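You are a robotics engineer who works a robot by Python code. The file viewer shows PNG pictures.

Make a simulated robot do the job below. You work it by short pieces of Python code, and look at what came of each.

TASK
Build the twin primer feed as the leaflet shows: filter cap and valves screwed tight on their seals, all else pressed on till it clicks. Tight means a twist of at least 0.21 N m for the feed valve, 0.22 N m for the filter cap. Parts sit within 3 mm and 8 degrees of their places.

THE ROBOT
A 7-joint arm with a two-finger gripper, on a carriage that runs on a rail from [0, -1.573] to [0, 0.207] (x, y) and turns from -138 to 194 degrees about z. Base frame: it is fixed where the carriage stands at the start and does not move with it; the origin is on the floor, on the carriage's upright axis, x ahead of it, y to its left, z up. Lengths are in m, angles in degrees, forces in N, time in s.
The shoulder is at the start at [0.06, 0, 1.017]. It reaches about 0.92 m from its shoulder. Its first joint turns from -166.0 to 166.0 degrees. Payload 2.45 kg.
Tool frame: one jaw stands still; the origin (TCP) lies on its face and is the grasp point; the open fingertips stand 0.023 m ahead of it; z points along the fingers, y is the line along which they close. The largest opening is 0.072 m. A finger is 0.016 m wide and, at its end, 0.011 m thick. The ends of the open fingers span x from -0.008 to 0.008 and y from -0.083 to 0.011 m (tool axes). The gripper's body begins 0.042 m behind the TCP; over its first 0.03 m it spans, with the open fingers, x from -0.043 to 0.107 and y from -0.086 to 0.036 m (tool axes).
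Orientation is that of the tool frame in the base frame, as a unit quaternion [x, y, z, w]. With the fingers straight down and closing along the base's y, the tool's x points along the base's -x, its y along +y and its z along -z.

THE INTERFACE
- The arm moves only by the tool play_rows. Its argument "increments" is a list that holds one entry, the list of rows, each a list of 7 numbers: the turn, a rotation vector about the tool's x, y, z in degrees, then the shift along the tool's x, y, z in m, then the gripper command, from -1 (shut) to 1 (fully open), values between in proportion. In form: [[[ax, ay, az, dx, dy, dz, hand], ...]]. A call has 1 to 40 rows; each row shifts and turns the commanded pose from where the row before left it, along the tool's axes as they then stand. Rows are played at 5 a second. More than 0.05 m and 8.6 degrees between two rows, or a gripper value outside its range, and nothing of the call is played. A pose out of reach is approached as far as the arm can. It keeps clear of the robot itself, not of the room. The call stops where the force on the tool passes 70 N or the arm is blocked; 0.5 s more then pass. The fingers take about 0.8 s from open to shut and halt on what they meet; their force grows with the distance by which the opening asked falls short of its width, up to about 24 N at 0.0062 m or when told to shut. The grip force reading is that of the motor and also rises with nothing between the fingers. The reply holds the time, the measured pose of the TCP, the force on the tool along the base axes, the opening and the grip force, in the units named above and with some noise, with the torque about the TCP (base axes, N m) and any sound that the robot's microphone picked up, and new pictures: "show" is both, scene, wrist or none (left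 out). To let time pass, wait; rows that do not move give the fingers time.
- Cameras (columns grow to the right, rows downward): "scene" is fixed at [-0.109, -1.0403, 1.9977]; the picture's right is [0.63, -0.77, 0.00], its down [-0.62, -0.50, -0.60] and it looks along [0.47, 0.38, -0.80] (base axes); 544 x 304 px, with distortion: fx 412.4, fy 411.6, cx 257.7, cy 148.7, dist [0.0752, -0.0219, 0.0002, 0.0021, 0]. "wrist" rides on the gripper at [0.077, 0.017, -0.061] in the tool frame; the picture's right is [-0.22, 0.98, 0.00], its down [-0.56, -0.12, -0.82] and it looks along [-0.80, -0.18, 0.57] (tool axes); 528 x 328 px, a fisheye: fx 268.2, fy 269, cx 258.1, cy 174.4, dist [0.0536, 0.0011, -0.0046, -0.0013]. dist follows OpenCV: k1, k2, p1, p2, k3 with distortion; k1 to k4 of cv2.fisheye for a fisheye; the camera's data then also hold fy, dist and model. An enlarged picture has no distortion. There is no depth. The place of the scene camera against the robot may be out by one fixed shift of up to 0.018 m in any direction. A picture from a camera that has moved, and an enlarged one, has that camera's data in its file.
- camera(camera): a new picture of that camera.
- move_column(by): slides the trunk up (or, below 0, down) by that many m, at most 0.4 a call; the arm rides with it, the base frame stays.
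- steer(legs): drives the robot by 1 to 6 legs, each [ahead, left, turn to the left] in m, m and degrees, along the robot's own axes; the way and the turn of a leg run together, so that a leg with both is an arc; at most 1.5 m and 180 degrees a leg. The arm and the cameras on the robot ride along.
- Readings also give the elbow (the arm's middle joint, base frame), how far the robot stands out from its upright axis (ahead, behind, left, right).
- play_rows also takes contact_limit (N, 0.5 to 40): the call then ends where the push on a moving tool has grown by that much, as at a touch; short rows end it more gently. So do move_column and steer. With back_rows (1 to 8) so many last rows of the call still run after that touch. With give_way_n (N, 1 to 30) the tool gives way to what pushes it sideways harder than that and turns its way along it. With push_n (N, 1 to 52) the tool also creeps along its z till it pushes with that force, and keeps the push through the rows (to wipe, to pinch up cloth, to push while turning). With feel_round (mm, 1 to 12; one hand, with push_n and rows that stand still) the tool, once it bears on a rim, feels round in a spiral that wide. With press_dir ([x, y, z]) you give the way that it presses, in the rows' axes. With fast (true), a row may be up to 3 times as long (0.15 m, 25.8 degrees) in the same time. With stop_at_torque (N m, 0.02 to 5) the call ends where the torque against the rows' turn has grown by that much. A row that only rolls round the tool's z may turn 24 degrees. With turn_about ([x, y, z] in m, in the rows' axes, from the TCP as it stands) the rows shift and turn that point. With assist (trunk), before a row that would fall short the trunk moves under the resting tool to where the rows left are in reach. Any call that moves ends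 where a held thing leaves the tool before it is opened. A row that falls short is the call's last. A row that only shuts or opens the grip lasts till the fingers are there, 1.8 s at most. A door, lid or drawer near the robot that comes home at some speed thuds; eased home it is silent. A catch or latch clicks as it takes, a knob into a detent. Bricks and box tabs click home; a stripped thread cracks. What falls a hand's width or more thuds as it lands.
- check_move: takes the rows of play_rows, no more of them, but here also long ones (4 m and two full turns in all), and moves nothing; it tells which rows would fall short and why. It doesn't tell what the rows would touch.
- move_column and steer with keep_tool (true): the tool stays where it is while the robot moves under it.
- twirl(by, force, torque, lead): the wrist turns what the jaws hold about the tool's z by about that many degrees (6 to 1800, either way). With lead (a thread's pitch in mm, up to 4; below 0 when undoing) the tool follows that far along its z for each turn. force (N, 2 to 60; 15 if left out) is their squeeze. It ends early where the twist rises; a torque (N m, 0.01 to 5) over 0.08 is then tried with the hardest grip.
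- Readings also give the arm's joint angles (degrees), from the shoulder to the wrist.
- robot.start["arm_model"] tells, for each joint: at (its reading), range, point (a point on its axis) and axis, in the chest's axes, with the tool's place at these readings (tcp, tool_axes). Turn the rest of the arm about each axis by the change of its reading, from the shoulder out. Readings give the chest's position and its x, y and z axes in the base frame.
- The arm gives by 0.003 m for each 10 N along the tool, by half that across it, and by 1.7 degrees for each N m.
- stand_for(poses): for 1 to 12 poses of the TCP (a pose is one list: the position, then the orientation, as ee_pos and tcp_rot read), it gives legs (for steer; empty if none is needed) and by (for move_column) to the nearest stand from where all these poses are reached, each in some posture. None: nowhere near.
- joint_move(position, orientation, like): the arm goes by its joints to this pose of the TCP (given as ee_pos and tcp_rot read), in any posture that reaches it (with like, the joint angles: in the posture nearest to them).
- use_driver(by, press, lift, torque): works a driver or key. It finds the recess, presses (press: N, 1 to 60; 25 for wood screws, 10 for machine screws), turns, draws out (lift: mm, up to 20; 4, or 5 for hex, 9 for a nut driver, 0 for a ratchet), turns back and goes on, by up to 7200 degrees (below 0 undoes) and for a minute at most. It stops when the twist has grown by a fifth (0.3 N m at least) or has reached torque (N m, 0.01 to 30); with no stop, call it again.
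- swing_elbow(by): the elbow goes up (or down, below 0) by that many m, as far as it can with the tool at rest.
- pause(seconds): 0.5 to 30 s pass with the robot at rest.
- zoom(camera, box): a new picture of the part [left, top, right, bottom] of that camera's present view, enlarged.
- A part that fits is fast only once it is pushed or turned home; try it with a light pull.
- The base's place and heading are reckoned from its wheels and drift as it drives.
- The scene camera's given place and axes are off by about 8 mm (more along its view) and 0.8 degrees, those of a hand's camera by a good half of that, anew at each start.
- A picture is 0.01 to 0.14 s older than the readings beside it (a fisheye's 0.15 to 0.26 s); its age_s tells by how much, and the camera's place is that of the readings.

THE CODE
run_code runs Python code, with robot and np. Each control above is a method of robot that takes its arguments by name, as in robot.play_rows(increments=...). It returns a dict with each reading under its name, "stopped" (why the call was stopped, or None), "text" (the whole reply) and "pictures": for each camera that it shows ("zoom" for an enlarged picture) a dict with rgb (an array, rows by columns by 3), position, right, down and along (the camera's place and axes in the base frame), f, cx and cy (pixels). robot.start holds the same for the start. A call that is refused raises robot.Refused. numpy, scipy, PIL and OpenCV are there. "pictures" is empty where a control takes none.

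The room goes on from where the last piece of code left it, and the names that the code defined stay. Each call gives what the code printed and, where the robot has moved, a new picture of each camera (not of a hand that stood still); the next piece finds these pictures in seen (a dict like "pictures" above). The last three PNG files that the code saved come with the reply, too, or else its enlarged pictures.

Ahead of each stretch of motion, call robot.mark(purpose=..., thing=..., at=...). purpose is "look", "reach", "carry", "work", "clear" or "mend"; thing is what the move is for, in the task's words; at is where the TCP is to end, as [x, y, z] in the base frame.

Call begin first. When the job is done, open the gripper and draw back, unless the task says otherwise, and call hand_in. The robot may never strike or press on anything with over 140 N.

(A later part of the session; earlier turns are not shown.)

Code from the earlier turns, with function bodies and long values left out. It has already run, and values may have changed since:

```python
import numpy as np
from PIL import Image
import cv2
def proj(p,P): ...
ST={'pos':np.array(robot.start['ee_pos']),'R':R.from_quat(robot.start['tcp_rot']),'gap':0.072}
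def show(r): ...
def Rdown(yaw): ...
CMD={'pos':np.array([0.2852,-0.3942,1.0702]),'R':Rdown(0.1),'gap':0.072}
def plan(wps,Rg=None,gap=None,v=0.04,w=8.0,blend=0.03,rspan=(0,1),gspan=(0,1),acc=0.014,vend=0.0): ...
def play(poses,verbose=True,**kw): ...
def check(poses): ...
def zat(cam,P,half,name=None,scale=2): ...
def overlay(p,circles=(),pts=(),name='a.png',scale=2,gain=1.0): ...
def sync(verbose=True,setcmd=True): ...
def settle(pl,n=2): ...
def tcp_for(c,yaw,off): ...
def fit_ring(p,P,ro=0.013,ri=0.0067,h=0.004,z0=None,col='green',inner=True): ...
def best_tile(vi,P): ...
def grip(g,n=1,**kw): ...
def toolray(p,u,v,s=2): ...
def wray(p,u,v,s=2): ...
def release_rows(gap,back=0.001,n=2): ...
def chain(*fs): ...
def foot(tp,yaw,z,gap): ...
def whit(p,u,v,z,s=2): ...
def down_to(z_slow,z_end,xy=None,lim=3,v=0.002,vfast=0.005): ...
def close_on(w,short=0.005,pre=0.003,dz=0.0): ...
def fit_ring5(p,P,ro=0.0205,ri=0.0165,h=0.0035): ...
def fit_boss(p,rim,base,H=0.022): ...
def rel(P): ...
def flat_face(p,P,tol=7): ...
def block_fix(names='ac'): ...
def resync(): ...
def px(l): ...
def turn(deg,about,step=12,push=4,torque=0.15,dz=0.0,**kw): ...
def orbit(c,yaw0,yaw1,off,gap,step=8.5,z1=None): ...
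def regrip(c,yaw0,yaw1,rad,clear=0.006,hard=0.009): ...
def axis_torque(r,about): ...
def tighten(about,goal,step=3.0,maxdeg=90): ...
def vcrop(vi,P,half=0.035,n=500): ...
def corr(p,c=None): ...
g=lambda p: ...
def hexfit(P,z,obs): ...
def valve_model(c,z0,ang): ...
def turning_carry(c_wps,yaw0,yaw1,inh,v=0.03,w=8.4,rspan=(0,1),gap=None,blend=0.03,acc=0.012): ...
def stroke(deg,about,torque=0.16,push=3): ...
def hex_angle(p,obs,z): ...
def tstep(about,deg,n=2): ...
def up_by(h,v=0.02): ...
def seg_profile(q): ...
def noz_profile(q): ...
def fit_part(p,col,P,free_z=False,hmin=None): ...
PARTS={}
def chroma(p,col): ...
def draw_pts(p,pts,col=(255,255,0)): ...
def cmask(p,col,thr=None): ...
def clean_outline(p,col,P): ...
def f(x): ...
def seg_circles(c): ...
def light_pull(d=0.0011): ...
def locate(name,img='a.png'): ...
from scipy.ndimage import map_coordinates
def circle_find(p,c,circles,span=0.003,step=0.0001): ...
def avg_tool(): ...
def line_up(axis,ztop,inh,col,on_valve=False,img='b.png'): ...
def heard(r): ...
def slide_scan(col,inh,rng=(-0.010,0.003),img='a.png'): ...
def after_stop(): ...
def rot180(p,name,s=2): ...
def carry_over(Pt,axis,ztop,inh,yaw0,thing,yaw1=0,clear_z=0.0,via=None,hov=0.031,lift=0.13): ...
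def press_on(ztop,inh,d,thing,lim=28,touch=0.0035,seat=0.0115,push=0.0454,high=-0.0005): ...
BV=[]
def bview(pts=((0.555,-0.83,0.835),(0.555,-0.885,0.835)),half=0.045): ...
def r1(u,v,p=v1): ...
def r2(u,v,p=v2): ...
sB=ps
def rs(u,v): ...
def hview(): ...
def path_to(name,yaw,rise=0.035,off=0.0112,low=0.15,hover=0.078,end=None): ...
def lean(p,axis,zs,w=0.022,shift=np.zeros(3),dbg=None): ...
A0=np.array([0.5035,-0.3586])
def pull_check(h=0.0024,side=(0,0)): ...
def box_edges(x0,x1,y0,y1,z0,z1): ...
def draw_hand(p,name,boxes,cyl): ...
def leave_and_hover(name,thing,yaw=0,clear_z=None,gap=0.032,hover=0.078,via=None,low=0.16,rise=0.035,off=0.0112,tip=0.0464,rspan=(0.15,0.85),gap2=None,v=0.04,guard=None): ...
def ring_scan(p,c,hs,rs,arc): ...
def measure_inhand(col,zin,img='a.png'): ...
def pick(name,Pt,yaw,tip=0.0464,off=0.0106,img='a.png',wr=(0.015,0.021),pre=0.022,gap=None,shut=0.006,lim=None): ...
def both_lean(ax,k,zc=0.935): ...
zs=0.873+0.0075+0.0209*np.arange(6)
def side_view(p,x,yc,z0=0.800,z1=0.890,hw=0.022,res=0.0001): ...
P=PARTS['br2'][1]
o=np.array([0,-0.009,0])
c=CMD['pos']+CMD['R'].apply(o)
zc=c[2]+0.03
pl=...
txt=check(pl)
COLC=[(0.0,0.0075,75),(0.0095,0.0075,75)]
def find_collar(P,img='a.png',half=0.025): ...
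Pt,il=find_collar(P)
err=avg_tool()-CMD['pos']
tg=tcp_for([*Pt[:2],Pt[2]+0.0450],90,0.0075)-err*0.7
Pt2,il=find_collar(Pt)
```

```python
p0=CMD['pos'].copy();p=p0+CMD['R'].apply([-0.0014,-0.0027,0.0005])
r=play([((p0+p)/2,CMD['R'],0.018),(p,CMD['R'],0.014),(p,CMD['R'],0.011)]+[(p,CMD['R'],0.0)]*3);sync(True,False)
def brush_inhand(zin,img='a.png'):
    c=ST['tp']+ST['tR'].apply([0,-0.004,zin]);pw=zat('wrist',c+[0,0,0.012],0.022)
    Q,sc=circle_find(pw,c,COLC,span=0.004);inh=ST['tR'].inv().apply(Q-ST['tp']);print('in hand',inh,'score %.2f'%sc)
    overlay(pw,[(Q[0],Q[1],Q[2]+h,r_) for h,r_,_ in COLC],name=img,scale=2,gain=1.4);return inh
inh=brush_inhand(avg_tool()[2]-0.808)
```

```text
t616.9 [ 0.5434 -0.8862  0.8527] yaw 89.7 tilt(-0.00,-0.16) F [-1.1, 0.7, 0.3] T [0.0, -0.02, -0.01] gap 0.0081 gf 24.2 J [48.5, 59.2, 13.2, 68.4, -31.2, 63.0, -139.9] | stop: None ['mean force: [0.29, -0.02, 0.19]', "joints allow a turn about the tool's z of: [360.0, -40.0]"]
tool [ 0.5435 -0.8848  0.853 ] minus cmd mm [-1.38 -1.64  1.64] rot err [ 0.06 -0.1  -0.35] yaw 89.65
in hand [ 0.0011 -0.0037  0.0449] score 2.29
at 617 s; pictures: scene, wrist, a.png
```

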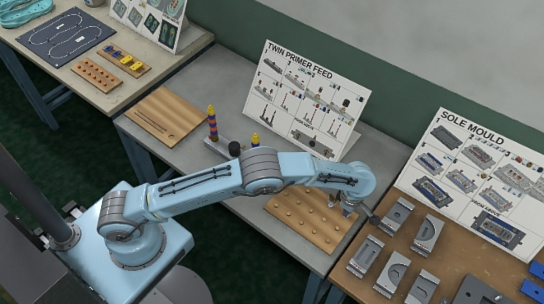

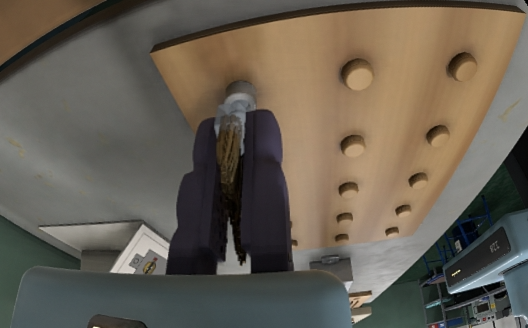

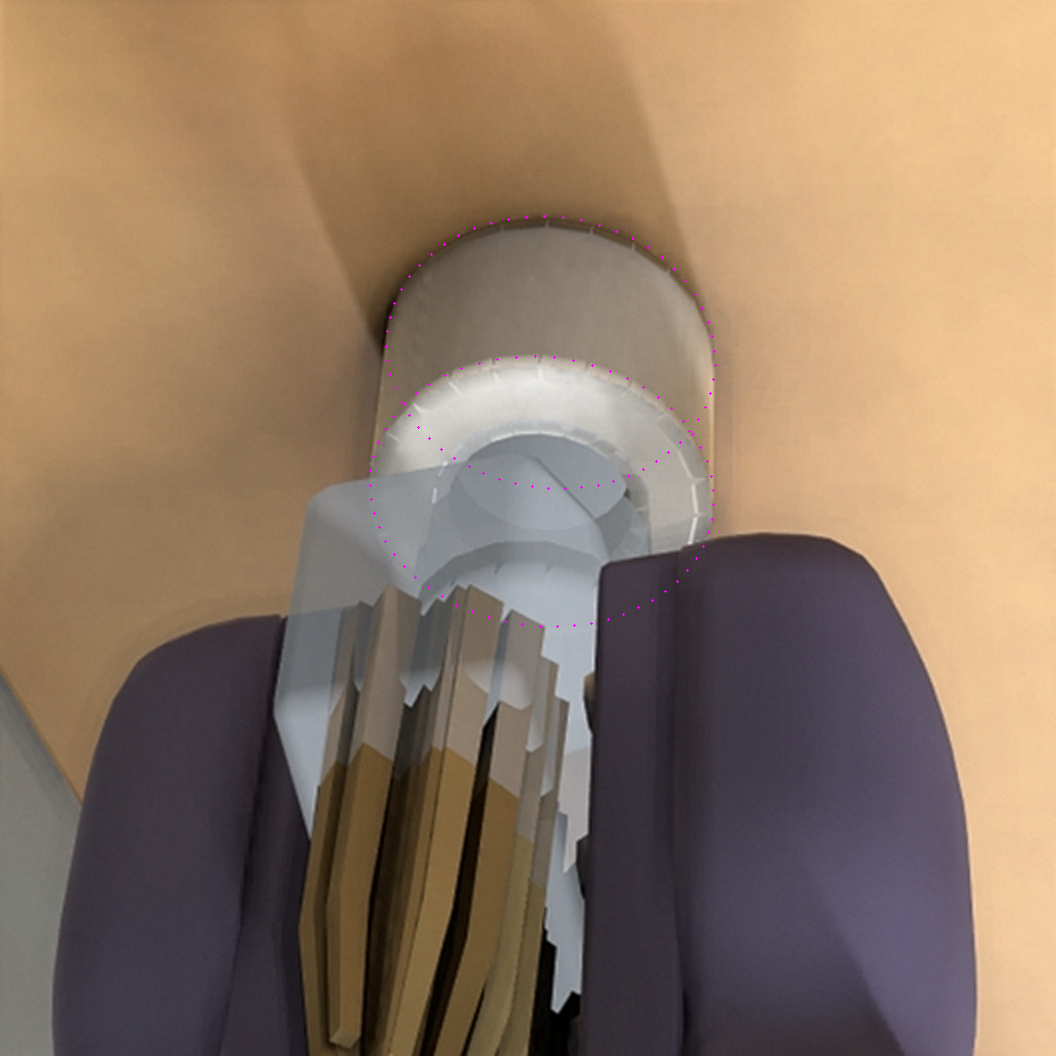

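```python
ZP=1.0165
AXN=np.array([0.5037,-0.3580])
def carry_brush(Pt,axis,inh,via,zc):
    robot.mark(purpose='carry',thing='brush',at=tcp_for([*axis,ZP-0.009+inh[2]],0,-inh[1]).tolist())
    pl=settle(turning_carry([[*Pt[:2],0.94]]+via+[[*axis,zc],[*axis,ZP+0.02]],90,0,inh,v=0.04,rspan=(0.18,0.85),blend=0.03,acc=0.008),4)
    r=play(pl,verbose=False);show(r);assert not r['stopped'];sync(True,False)
carry_brush(Pt2,AXN,inh,[[0.53,-0.66,1.052]],1.052)
inh=brush_inhand(inh[2],None)
PINC=[(0.0384,0.0026,180),(0.0295,0.0071,150),(0.012,0.0125,80)]
def line_up_pin(axis,inh,img='a.png'):
    c=ST['tp']+ST['tR'].apply(inh);b=rel([*axis,ZP-0.0384]);pw=zat('wrist',b+[0,0,0.042],0.024)
    Q,sc=circle_find(pw,b,PINC,span=0.004);d=(Q-c)[:2]
    print('pin (true frame)',Q-(b-[*axis,ZP-0.0384]),'score %.2f'%sc,'move mm',np.round(d*1000,2),'height over pin mm %.1f'%((c[2]-b[2]-0.0384)*1000))
    overlay(pw,[(Q[0],Q[1],Q[2]+h,r_) for h,r_,_ in PINC]+[(c[0],c[1],c[2],0.0075)],name=img,scale=2,gain=1.3);return d
d=line_up_pin(AXN,inh)
ps=zat('scene',[*A0,1.03],0.035,'b.png',2)
```

```text
t622.2 [ 0.5034 -0.356   1.0857] yaw -0.2 tilt(-0.23,0.12) F [0.6, -0.1, -0.4] T [-0.02, 0.03, -0.02] gap 0.0081 gf 23.6 J [-6.3, 17.0, 7.2, 103.5, -21.5, 70.1, -4.7] | stop: None ['mean force: [0.3, 0.0, -0.13]', "joints allow a turn about the tool's z of: [300.0, -200.0]"]
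tool [ 0.5035 -0.3561  1.0854] minus cmd mm [-1.31 -1.81  4.02] rot err [ 0.07 -0.07 -0.28] yaw -0.28
in hand [ 0.0006 -0.0039  0.0449] score 2.92
pin (true frame) [ 0.5042 -0.3586  0.9781] score 2.04 move mm [1.32 1.3 ] height over pin mm 24.2
at 622 s; pictures: scene, wrist, a.png, b.png
```

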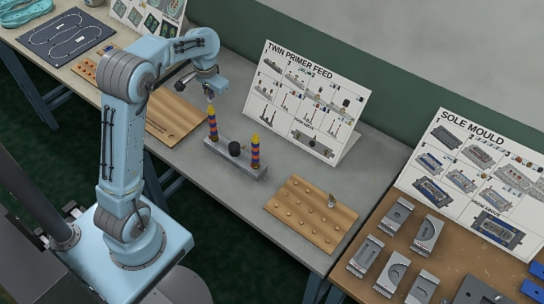

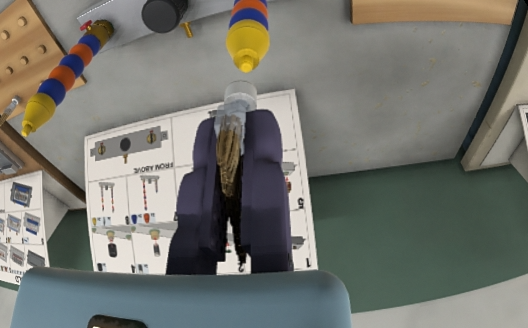

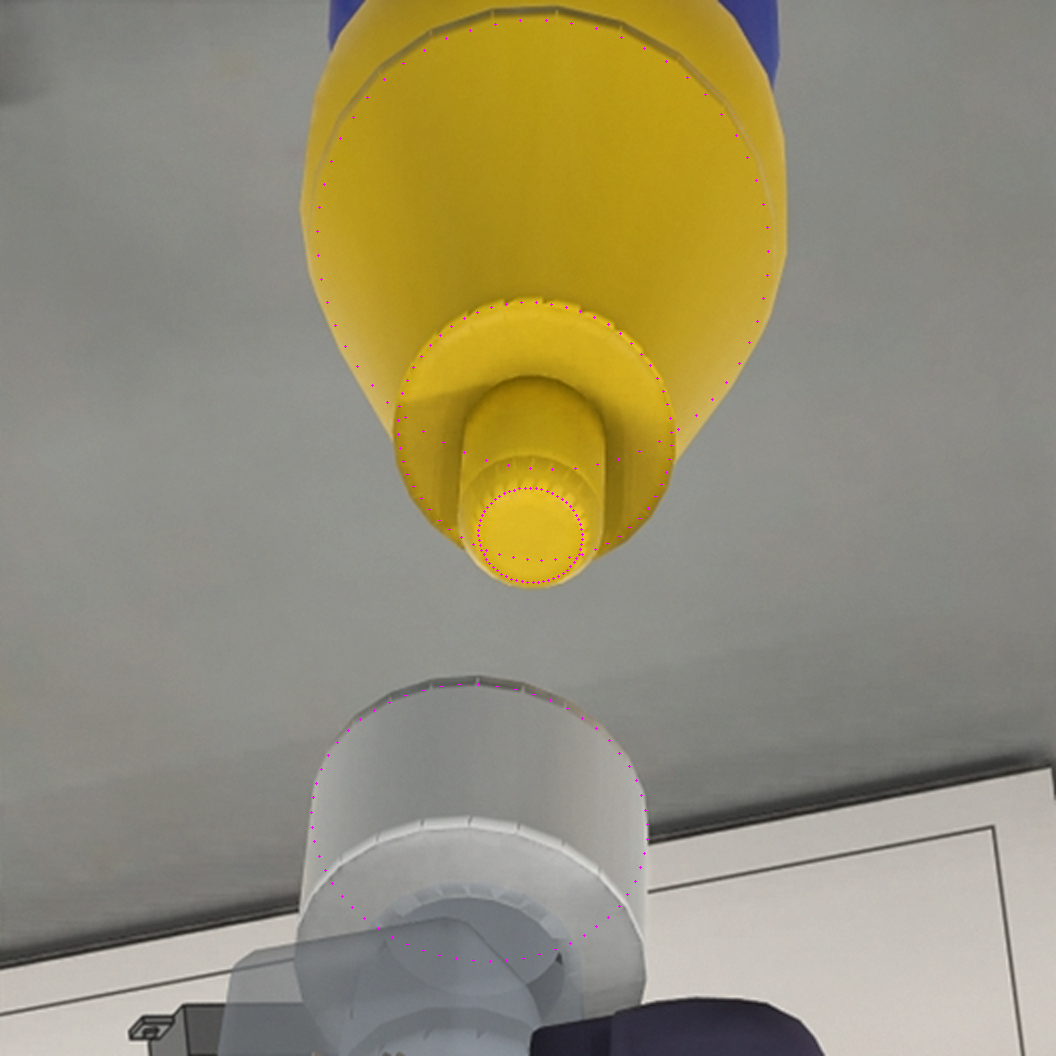

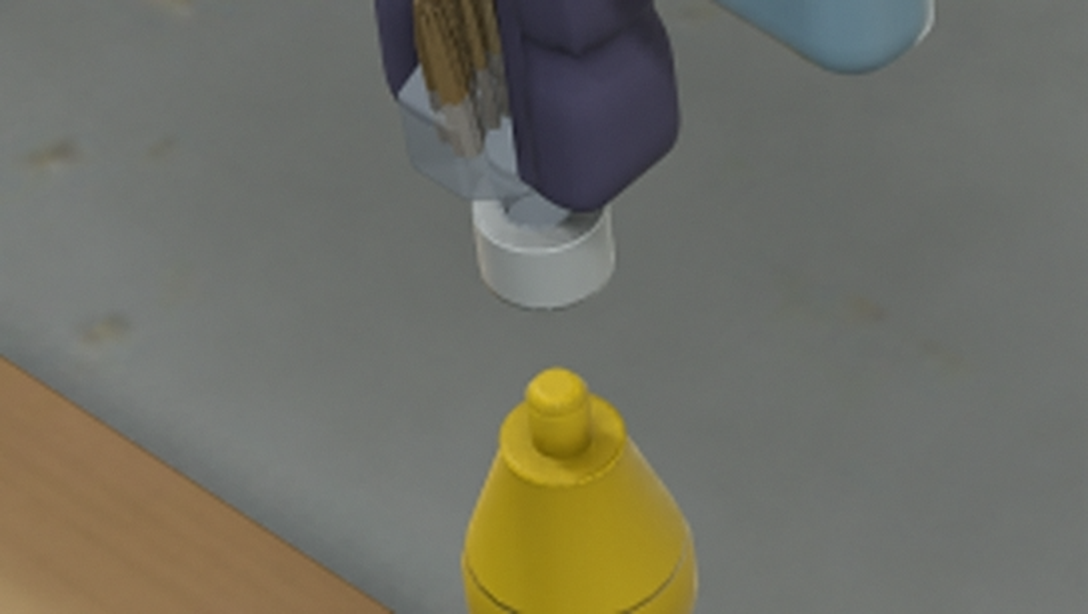

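```python
robot.mark(purpose='work',thing='brush',at=[*(CMD['pos'][:2]+d),ZP-0.009+inh[2]])
p=CMD['pos']+[*(d*0.9),0]
r=play(settle(plan([p-[0,0,0.008],p-[0,0,0.0185]],v=0.005,acc=0.003,blend=0.004),3),contact_limit=4);sync(True,False)
def fine_offset(axis,inh,img=('a.png','b.png')):
    c=ST['tp']+ST['tR'].apply(inh);b=rel([*axis,ZP-0.0384]);out=[]
    for k,cam in enumerate(('wrist','scene')):
        pw=zat(cam,b+[0,0,0.036],0.022);NC=[(0.0295,0.0071,75),(0.012,0.0125,85)]
        Q,s1=circle_find(pw,b,NC,span=0.004,step=0.0001);C,s2=circle_find(pw,c,[(0.0,0.0075,88),(0.0095,0.0075,75)],span=0.004,step=0.0001)
        a=(Q-corr(pw)['position'])[:2];a/=np.linalg.norm(a);n=np.array([a[1],-a[0]]);dd=(Q-C)[:2]
        print(cam,'full mm',np.round(dd*1000,2),'lateral %.2f along'%(dd@n*1000),np.round(n,2),'scores %.2f %.2f'%(s1,s2));out.append((n,dd@n))
        overlay(pw,[(Q[0],Q[1],Q[2]+h,r_) for h,r_,_ in NC]+[(C[0],C[1],C[2]+h,0.0075) for h in (0,0.0095)],name=img[k],scale=2,gain=1.3)
    d=np.linalg.solve(np.array([o[0] for o in out]),np.array([o[1] for o in out]));print('offset mm',np.round(d*1000,2),'height over pin mm %.1f'%((avg_tool()[2]-inh[2]-ZP)*1000));return d
d=fine_offset(AXN,inh)
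```

```text
t624.0 [ 0.5046 -0.356   1.0658] yaw -0.2 tilt(-0.23,0.12) F [-0.1, -1.1, 0.6] T [0.02, 0.0, 0.03] gap 0.0081 gf 23.7 J [-6.4, 18.3, 7.1, 105.2, -20.6, 66.5, -3.3] | stop: None ['mean force: [0.12, -0.13, -0.09]', "joints allow a turn about the tool's z of: [300.0, -200.0]"]
tool [ 0.5054 -0.3543  1.0649] minus cmd mm [-0.54 -1.18  2.07] rot err [-0.01 -0.01 -0.22] yaw -0.22
wrist full mm [-0.42  0.56] lateral -0.40 along [-0.32 -0.95] scores 2.58 2.80
scene full mm [-0.42  1.26] lateral -1.15 along [ 0.75 -0.67] scores 1.76 2.04
offset mm [-0.9   0.72] height over pin mm 4.0
at 624 s; pictures: scene, wrist, a.png, b.png
```

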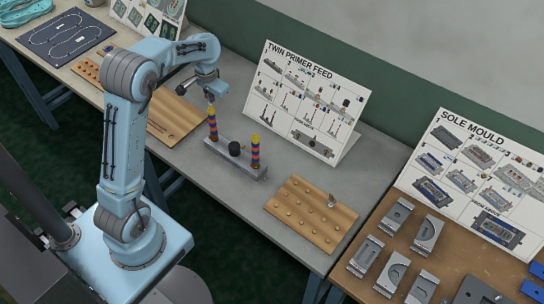

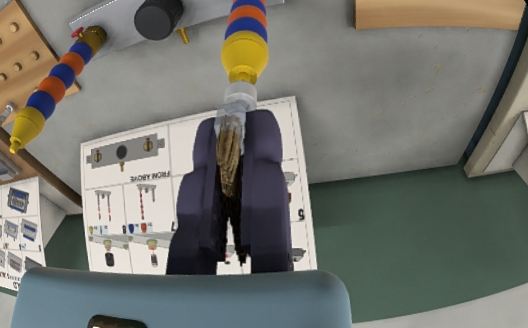

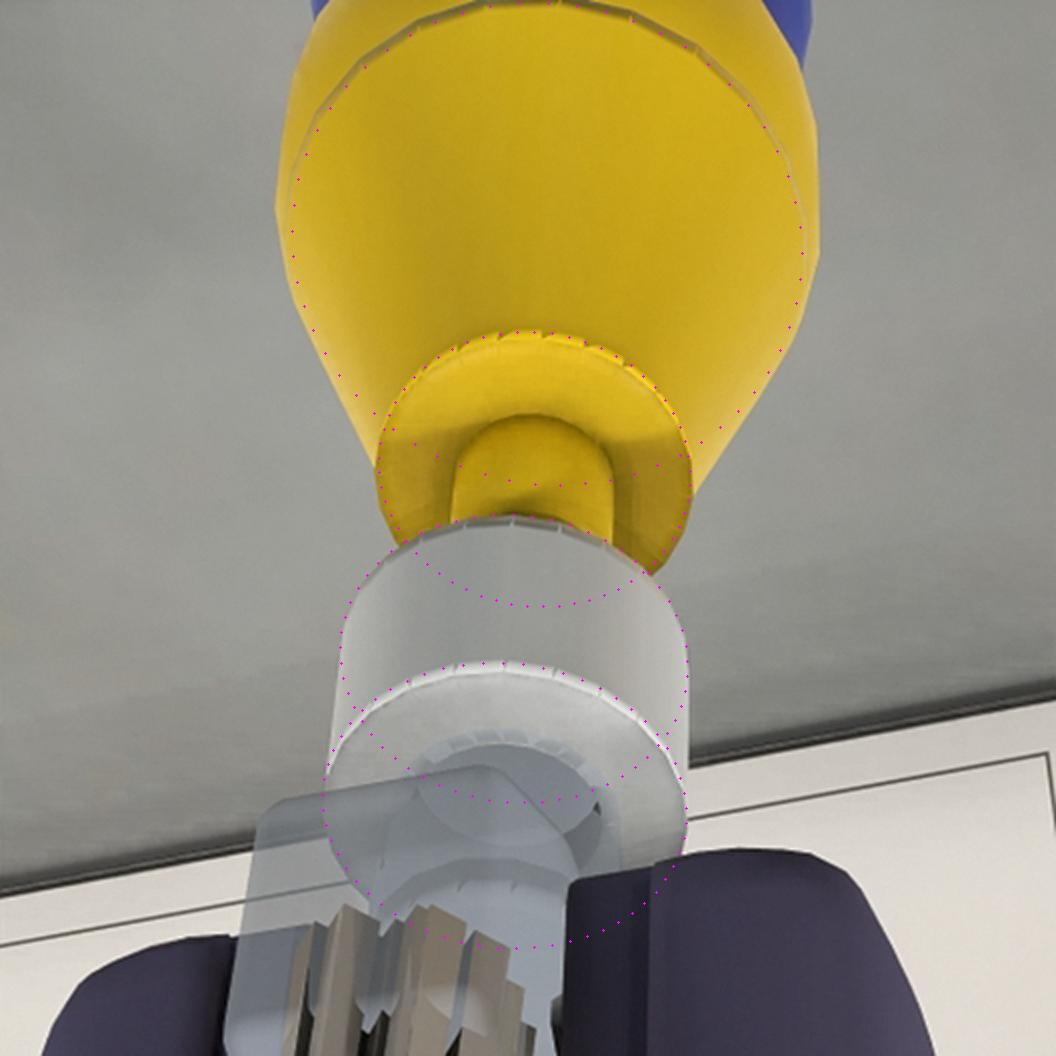

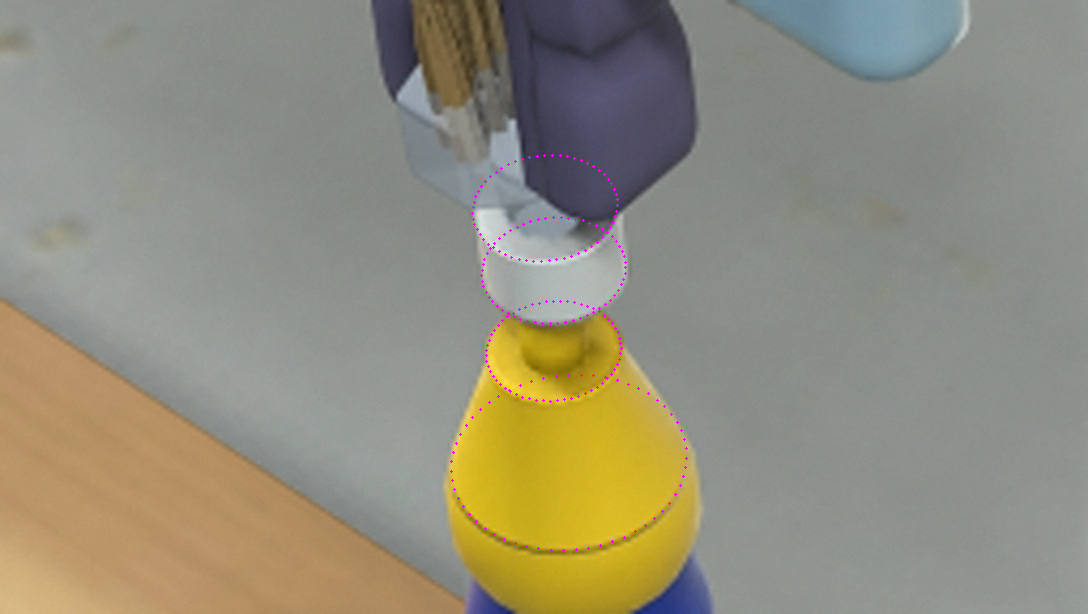

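```python
p=CMD['pos']+[*d,0]
r=play(plan([p-[0,0,0.001],p-[0,0,0.0115]],v=0.0015,acc=0.0015,vend=1,blend=0.001),contact_limit=5)
if r['stopped']: after_stop()
sync(True,False);print('collar bottom is %.1f mm from the pin top'%((avg_tool()[2]-inh[2]-ZP)*1000),heard(r))
pw=zat('wrist',[*AXN,ZP],0.022,'a.png',2);ps=zat('scene',[*AXN,ZP],0.03,'b.png',2)
```

```text
t625.9 [ 0.5035 -0.3552  1.0587] yaw -0.2 tilt(-0.23,0.12) F [0.3, -0.2, -1.7] T [0.0, 0.0, -0.03] gap 0.0081 gf 24.1 J [-6.5, 18.7, 7.1, 105.9, -20.3, 65.3, -2.7] | stop: stopped in row 7: the force on the tool changed by as much as was asked; the commanded pose now lies on the row's line, as far along as the tool got ["joints allow a turn about the tool's z of: [300.0, -200.0]", "stopped in row 7: the force on the tool changed by as much as was asked; the commanded pose now lies on the row's line, as far along as the tool got"]
tool [ 0.5046 -0.3549  1.0598] minus cmd mm [-0.48 -2.49  0.97] rot err [ 0.07  0.1  -0.27] yaw -0.27
collar bottom is -2.1 mm from the pin top []
at 626 s; pictures: scene, wrist, a.png, b.png
```

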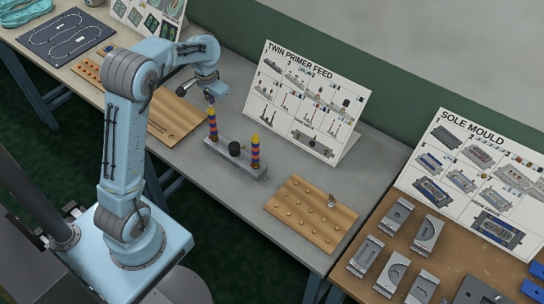

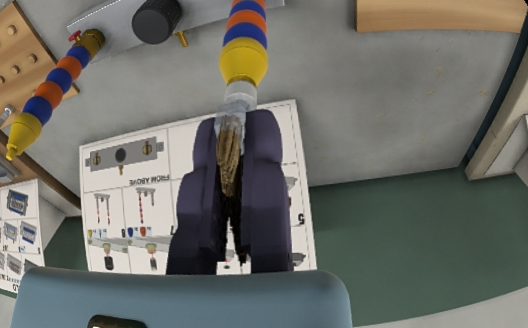

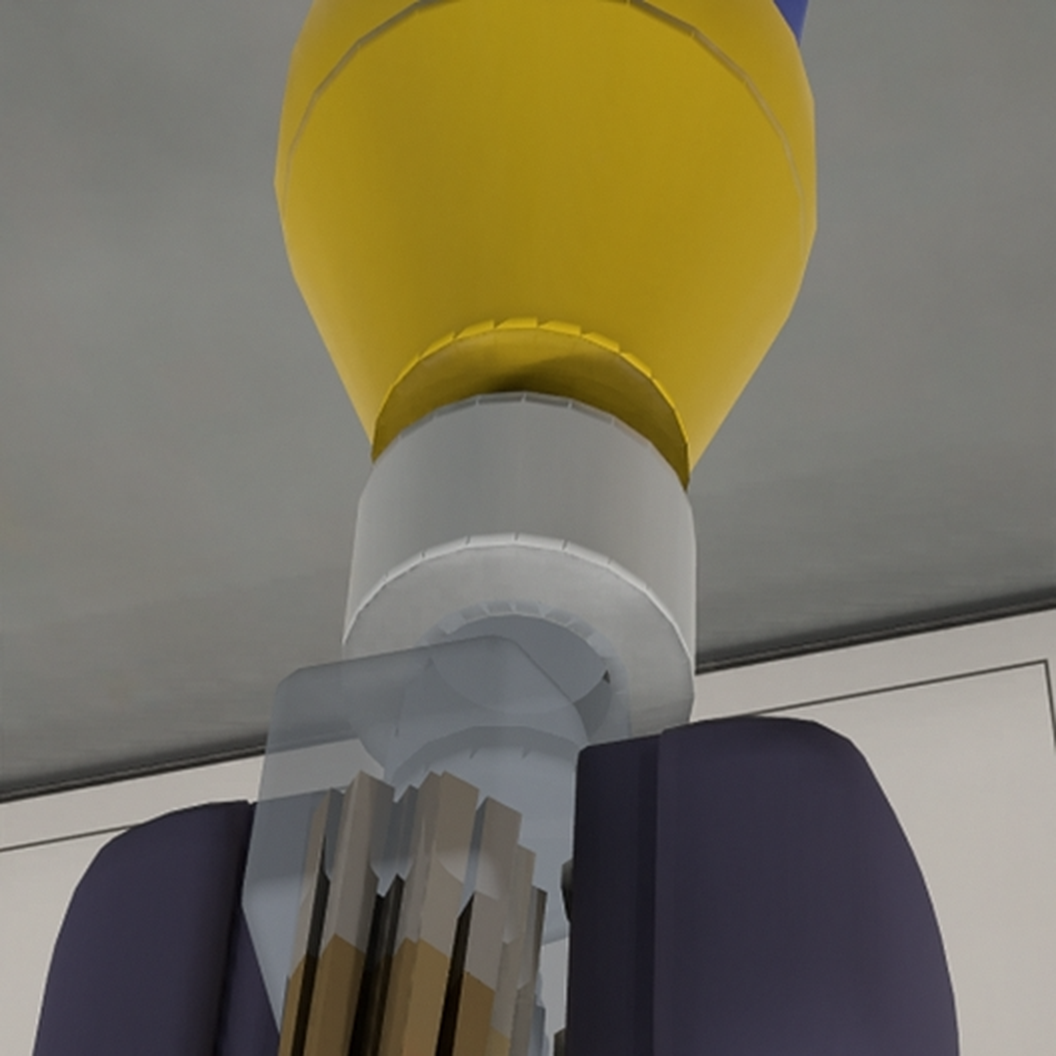

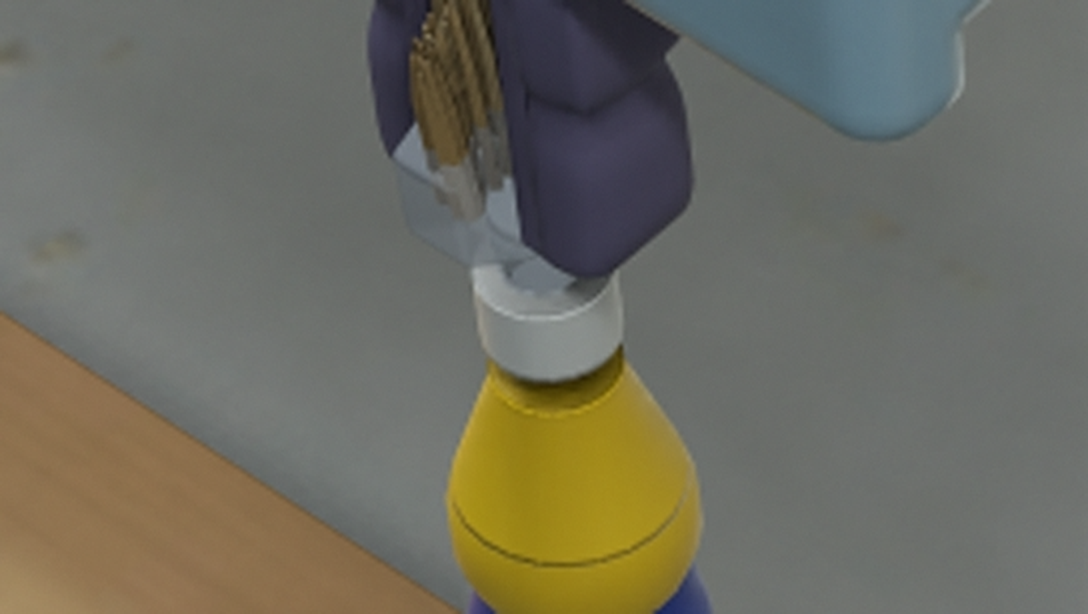

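```python
zs_=ZP-0.0089+inh[2]
r=play(plan([[*CMD['pos'][:2],zs_-0.0095]],v=0.0015,acc=0.0015,vend=1),contact_limit=22)
if r['stopped']: after_stop()
print('TCP is %.1f mm from its seated height'%((r['ee_pos'][2]-zs_)*1000),heard(r))
if heard(r): r=pull_check(0.0018)
sync(True,False)
pw=zat('wrist',[*AXN,ZP],0.022,'a.png',2);ps=zat('scene',[*AXN,ZP],0.03,'b.png',2)
pa,pw=both_lean(A0,6,0.945)
```

```text
t628.3 [ 0.5052 -0.3535  1.0525] yaw -0.2 tilt(0.34,0.11) F [0.0, 0.0, 20.3] T [-0.06, 0.06, 0.04] gap 0.0081 gf 24.4 J [-6.7, 19.2, 7.0, 106.5, -20.0, 63.6, -1.9] | stop: None ["joints allow a turn about the tool's z of: [300.0, -200.0]", 'heard: snap']
TCP is 0.0 mm from its seated height ['heard: snap']
pull [-0.07, -0.04, -5.38] rose mm 1.1 [] None at [0.5046, -0.3547, 1.0536] cmd-ee mm [0.5 2.3 0.7]
tool [ 0.5043 -0.354   1.0539] minus cmd mm [-0.78 -1.63 -0.38] rot err [ 0.09  0.04 -0.17] yaw -0.17
scene [ 0.7464 -0.6655]
[[ 0.88   0.901  0.922  0.943  0.964  0.985]
 [-0.875 -0.9   -0.725 -0.825 -0.175  0.   ]
 [26.2   26.6   25.85  27.05  25.95  26.9  ]]
wrist [-0.3227 -0.9465]
[[ 0.88   0.901  0.922  0.943  0.964  0.985]
 [-0.575 -0.575 -0.5   -0.525 -0.475 -0.45 ]
 [26.3   27.35  26.1   27.2   23.55  27.2  ]]
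at 630 s; pictures: scene, wrist, a.png, b.png
```

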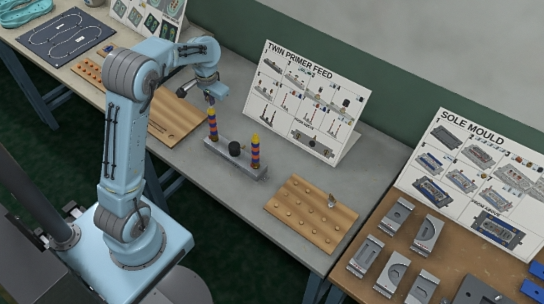

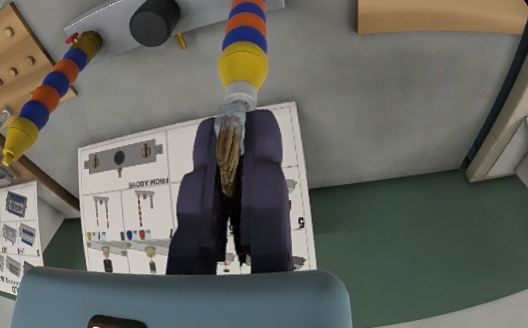

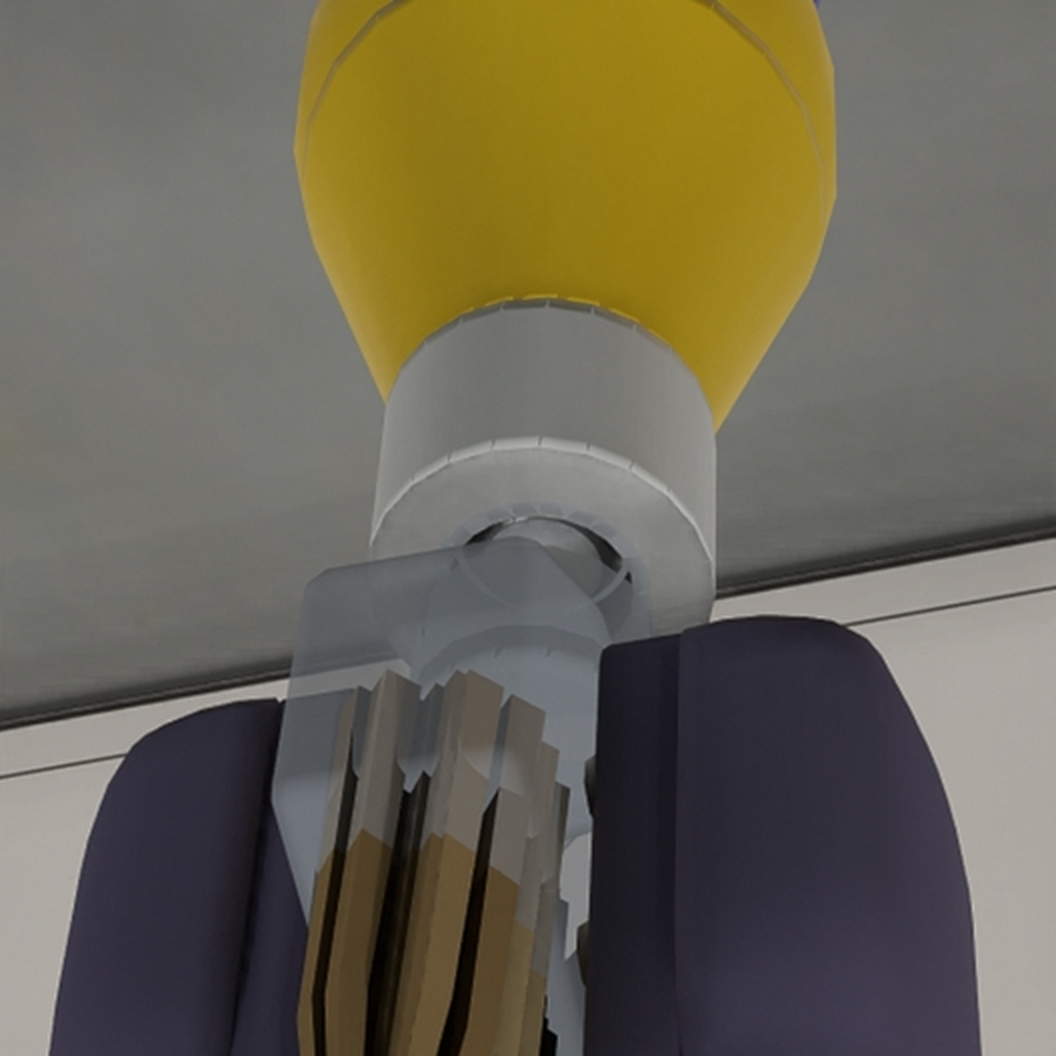

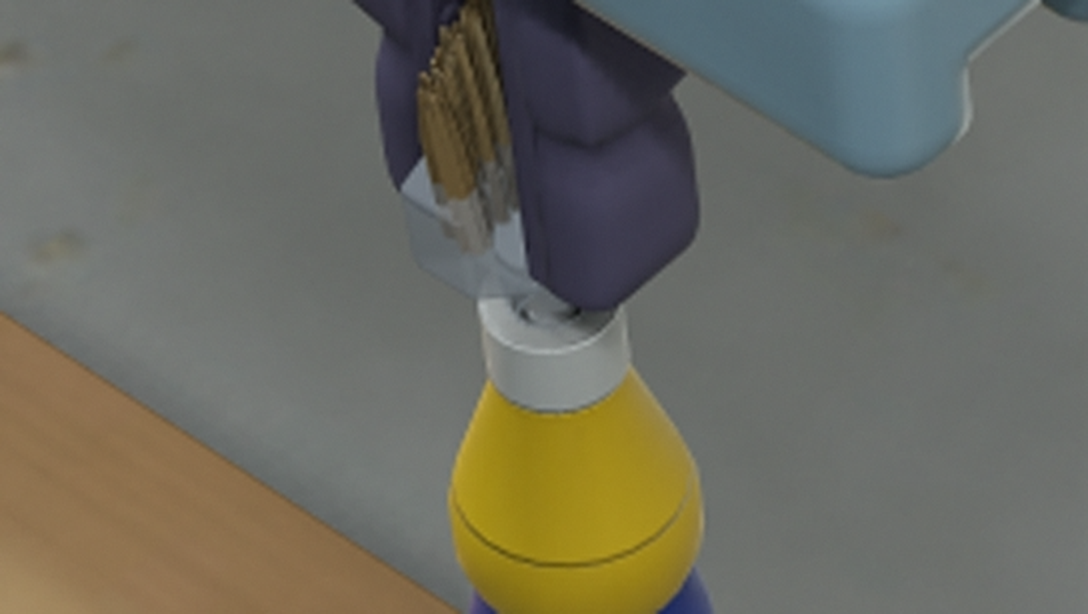

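```python
P=PARTS['br1'][1]
def release_rows(gap,back=0.001,n=2):
    back=ST.get('back',back)
    p=CMD['pos']+CMD['R'].apply([0,back,0])
    return [(CMD['pos'].copy(),CMD['R'],gap)]+[(p,CMD['R'],gap)]*(n-1)
ST['back']=0.0035
zc=CMD['pos'][2]+0.08
r=leave_and_hover('br1','brush',yaw=90,gap=0.021,hover=0.112,low=0.147,rise=0.08,off=0.009,tip=0.0447,via=[[0.522,-0.56,zc-0.02]],rspan=(0.15,0.85))
Pt,il=find_collar(P)
ps=zat('scene',[*A0,0.98],0.12,'b.png',2)
pa=zat('scene',[*A0,0.945],0.085);n1,o1=lean(pa,A0,zs[:6]);print('A scene',n1);print(np.round(o1.T,3))
```

```text
t635.4 [ 0.538  -0.8312  0.9205] yaw 89.8 tilt(0.08,-0.08) F [0.6, 0.2, -0.1] T [0.01, -0.02, 0.0] gap 0.0206 gf 0.0 J [44.9, 48.0, 11.0, 79.1, -27.3, 63.1, -138.1] | stop: None ['mean force: [0.01, 0.05, -0.22]', "joints allow a turn about the tool's z of: [360.0, -50.0]"]
tool [ 0.5374 -0.83    0.9211] minus cmd mm [-0.89 -1.47  1.12] rot err [ 0.02  0.01 -0.32] yaw 89.68
collar [ 0.5484 -0.8284  0.808 ] score 2.29 in tool axes [-0.0022 -0.0107  0.1128]
A scene [ 0.7464 -0.6655]
[[ 0.88   0.901  0.922  0.943  0.964  0.985]
 [-0.875 -0.875 -0.675 -0.7   -0.125  0.05 ]
 [26.2   26.55  25.9   27.    25.95  26.8  ]]
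at 635 s; pictures: scene, wrist, a.png, b.png
```

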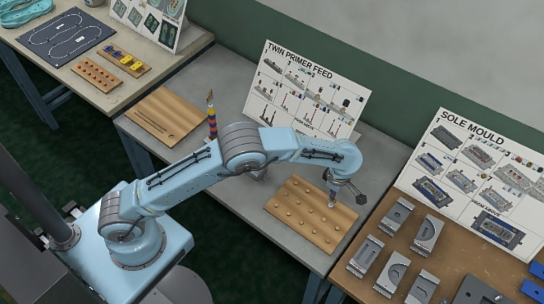

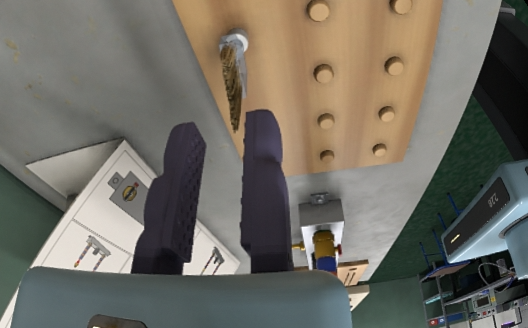

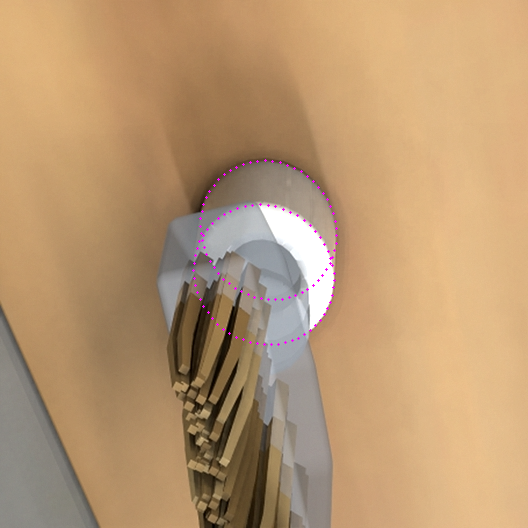

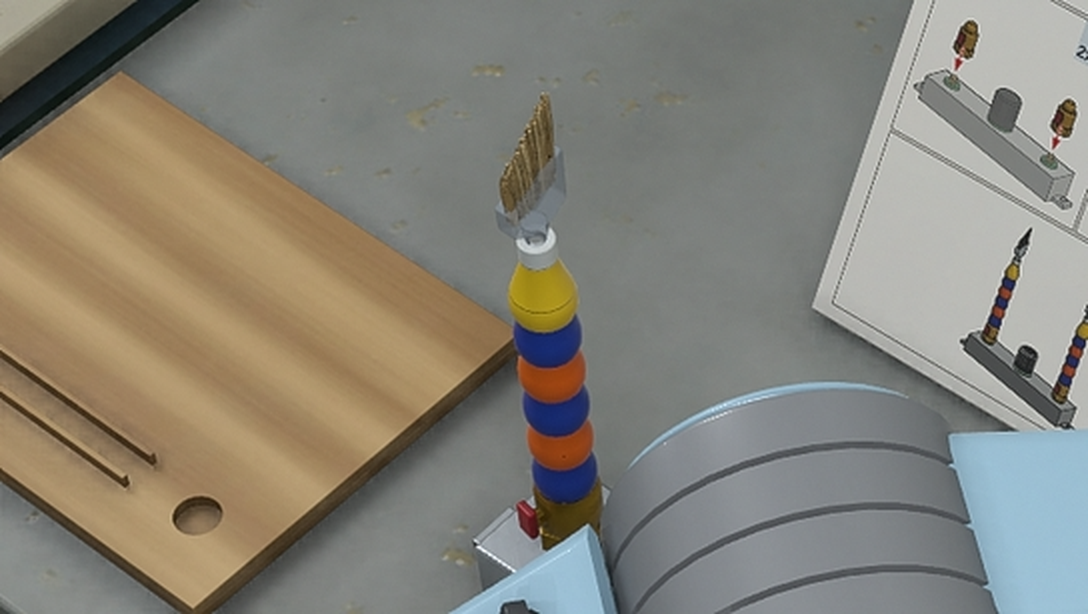

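```python
err=avg_tool()-CMD['pos'];tg=tcp_for([*Pt[:2],Pt[2]+0.0446],90,0.0068)-err*0.9
r=play(settle(plan([[*tg[:2],tg[2]+0.05],tg],Rdown(90),v=0.014,acc=0.005,blend=0.01),2));sync(True,False)
Pt2,il=find_collar(Pt,'b.png')
assert -0.010<il[1]<-0.0045
p0=CMD['pos'].copy();p=p0+CMD['R'].apply([np.clip(il[0]*0.5,-0.001,0.001),il[1]+0.0049,0.0])
r=play([((p0+p)/2,CMD['R'],0.018),(p,CMD['R'],0.014),(p,CMD['R'],0.011)]+[(p,CMD['R'],0.0)]*3);sync(True,False)
inh=brush_inhand(avg_tool()[2]-0.808)
```

```text
t637.3 [ 0.541  -0.8303  0.854 ] yaw 89.8 tilt(0.00,0.00) F [0.1, 0.0, 0.6] T [-0.01, 0.04, -0.02] gap 0.0206 gf 0.1 J [44.3, 53.9, 10.6, 80.1, -26.4, 55.0, -134.1] | stop: None ['mean force: [-0.24, -0.14, 0.31]', "joints allow a turn about the tool's z of: [360.0, -50.0]"]
tool [ 0.5404 -0.8288  0.8531] minus cmd mm [-1.78 -2.26  1.25] rot err [ 0.08 -0.04 -0.23] yaw 89.77
collar [ 0.5484 -0.8286  0.808 ] score 2.14 in tool axes [-0.0009 -0.0077  0.0456]
t639.0 [ 0.5435 -0.8284  0.8539] yaw 89.8 tilt(0.08,-0.08) F [-0.4, 0.3, 0.2] T [0.0, 0.01, 0.01] gap 0.0079 gf 23.7 J [44.1, 54.1, 10.6, 79.5, -26.5, 55.3, -134.1] | stop: None ['mean force: [0.0, 0.16, 0.15]', "joints allow a turn about the tool's z of: [360.0, -50.0]"]
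tool [ 0.5427 -0.8296  0.8531] minus cmd mm [-2.22 -3.49  1.2 ] rot err [ 0.04 -0.04 -0.34] yaw 89.66
in hand [-0.0011 -0.0039  0.0455] score 2.32
at 639 s; pictures: scene, wrist, b.png, a.png
```

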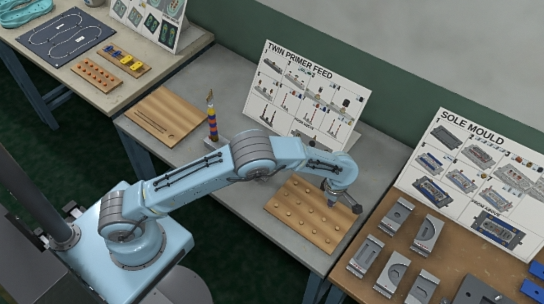

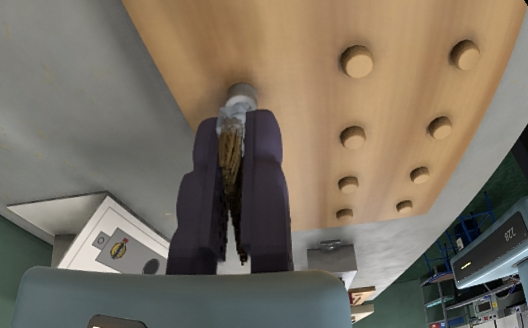

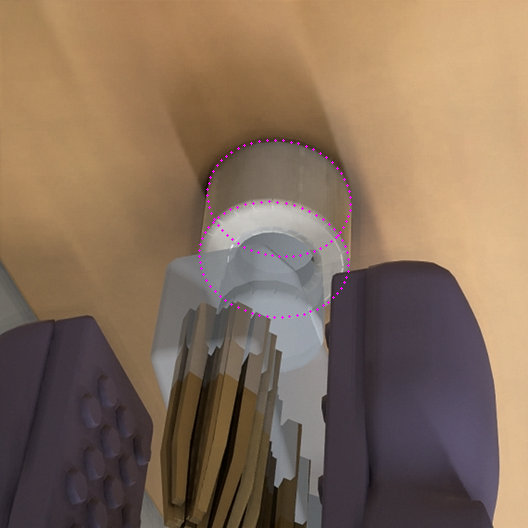

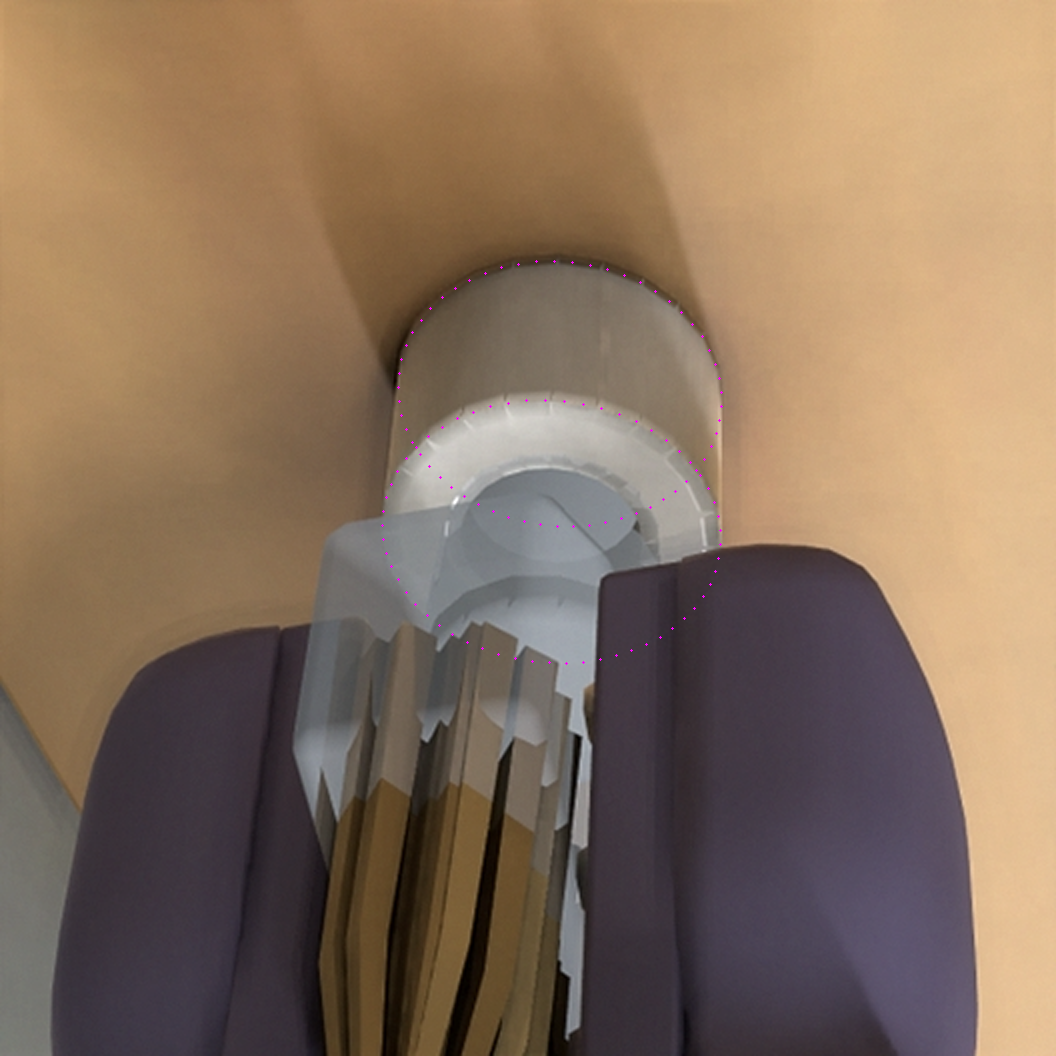

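```python
BXN=np.array([0.5035,-0.5487]);aim=BXN+[0.0005,0.0018]
robot.mark(purpose='carry',thing='brush',at=tcp_for([*BXN,ZP-0.009+inh[2]],0,-inh[1]).tolist())
pl=settle(turning_carry([[*Pt2[:2],0.92],[0.522,-0.65,1.048],[*aim,1.048],[*aim,ZP+0.008]],90,0,inh,v=0.036,rspan=(0.15,0.8),blend=0.03,acc=0.007),4)
r=play(pl,verbose=False);show(r);sync(True,False)
inh=brush_inhand(inh[2],None)
d=fine_offset(BXN,inh)
```

```text
t643.9 [ 0.5016 -0.5458  1.0722] yaw -0.1 tilt(-0.23,0.00) F [0.6, 1.1, -0.6] T [0.05, -0.05, 0.01] gap 0.0079 gf 24.1 J [8.1, 17.5, -4.9, 105.2, -16.7, 67.6, -32.2] | stop: None ['mean force: [0.11, -0.24, -0.11]', "joints allow a turn about the tool's z of: [320.0, -150.0]"]
tool [ 0.5018 -0.544   1.0721] minus cmd mm [-1.06 -1.    2.14] rot err [-0.01  0.13 -0.07] yaw -0.07
in hand [-0.0008 -0.0039  0.0455] score 2.79
wrist full mm [0.89 0.21] lateral -0.47 along [-0.31 -0.95] scores 2.37 2.91
scene full mm [0.89 1.51] lateral -0.61 along [ 0.63 -0.77] scores 1.78 2.12
offset mm [-0.26  0.58] height over pin mm 10.2
at 644 s; pictures: scene, wrist, a.png, b.png
```

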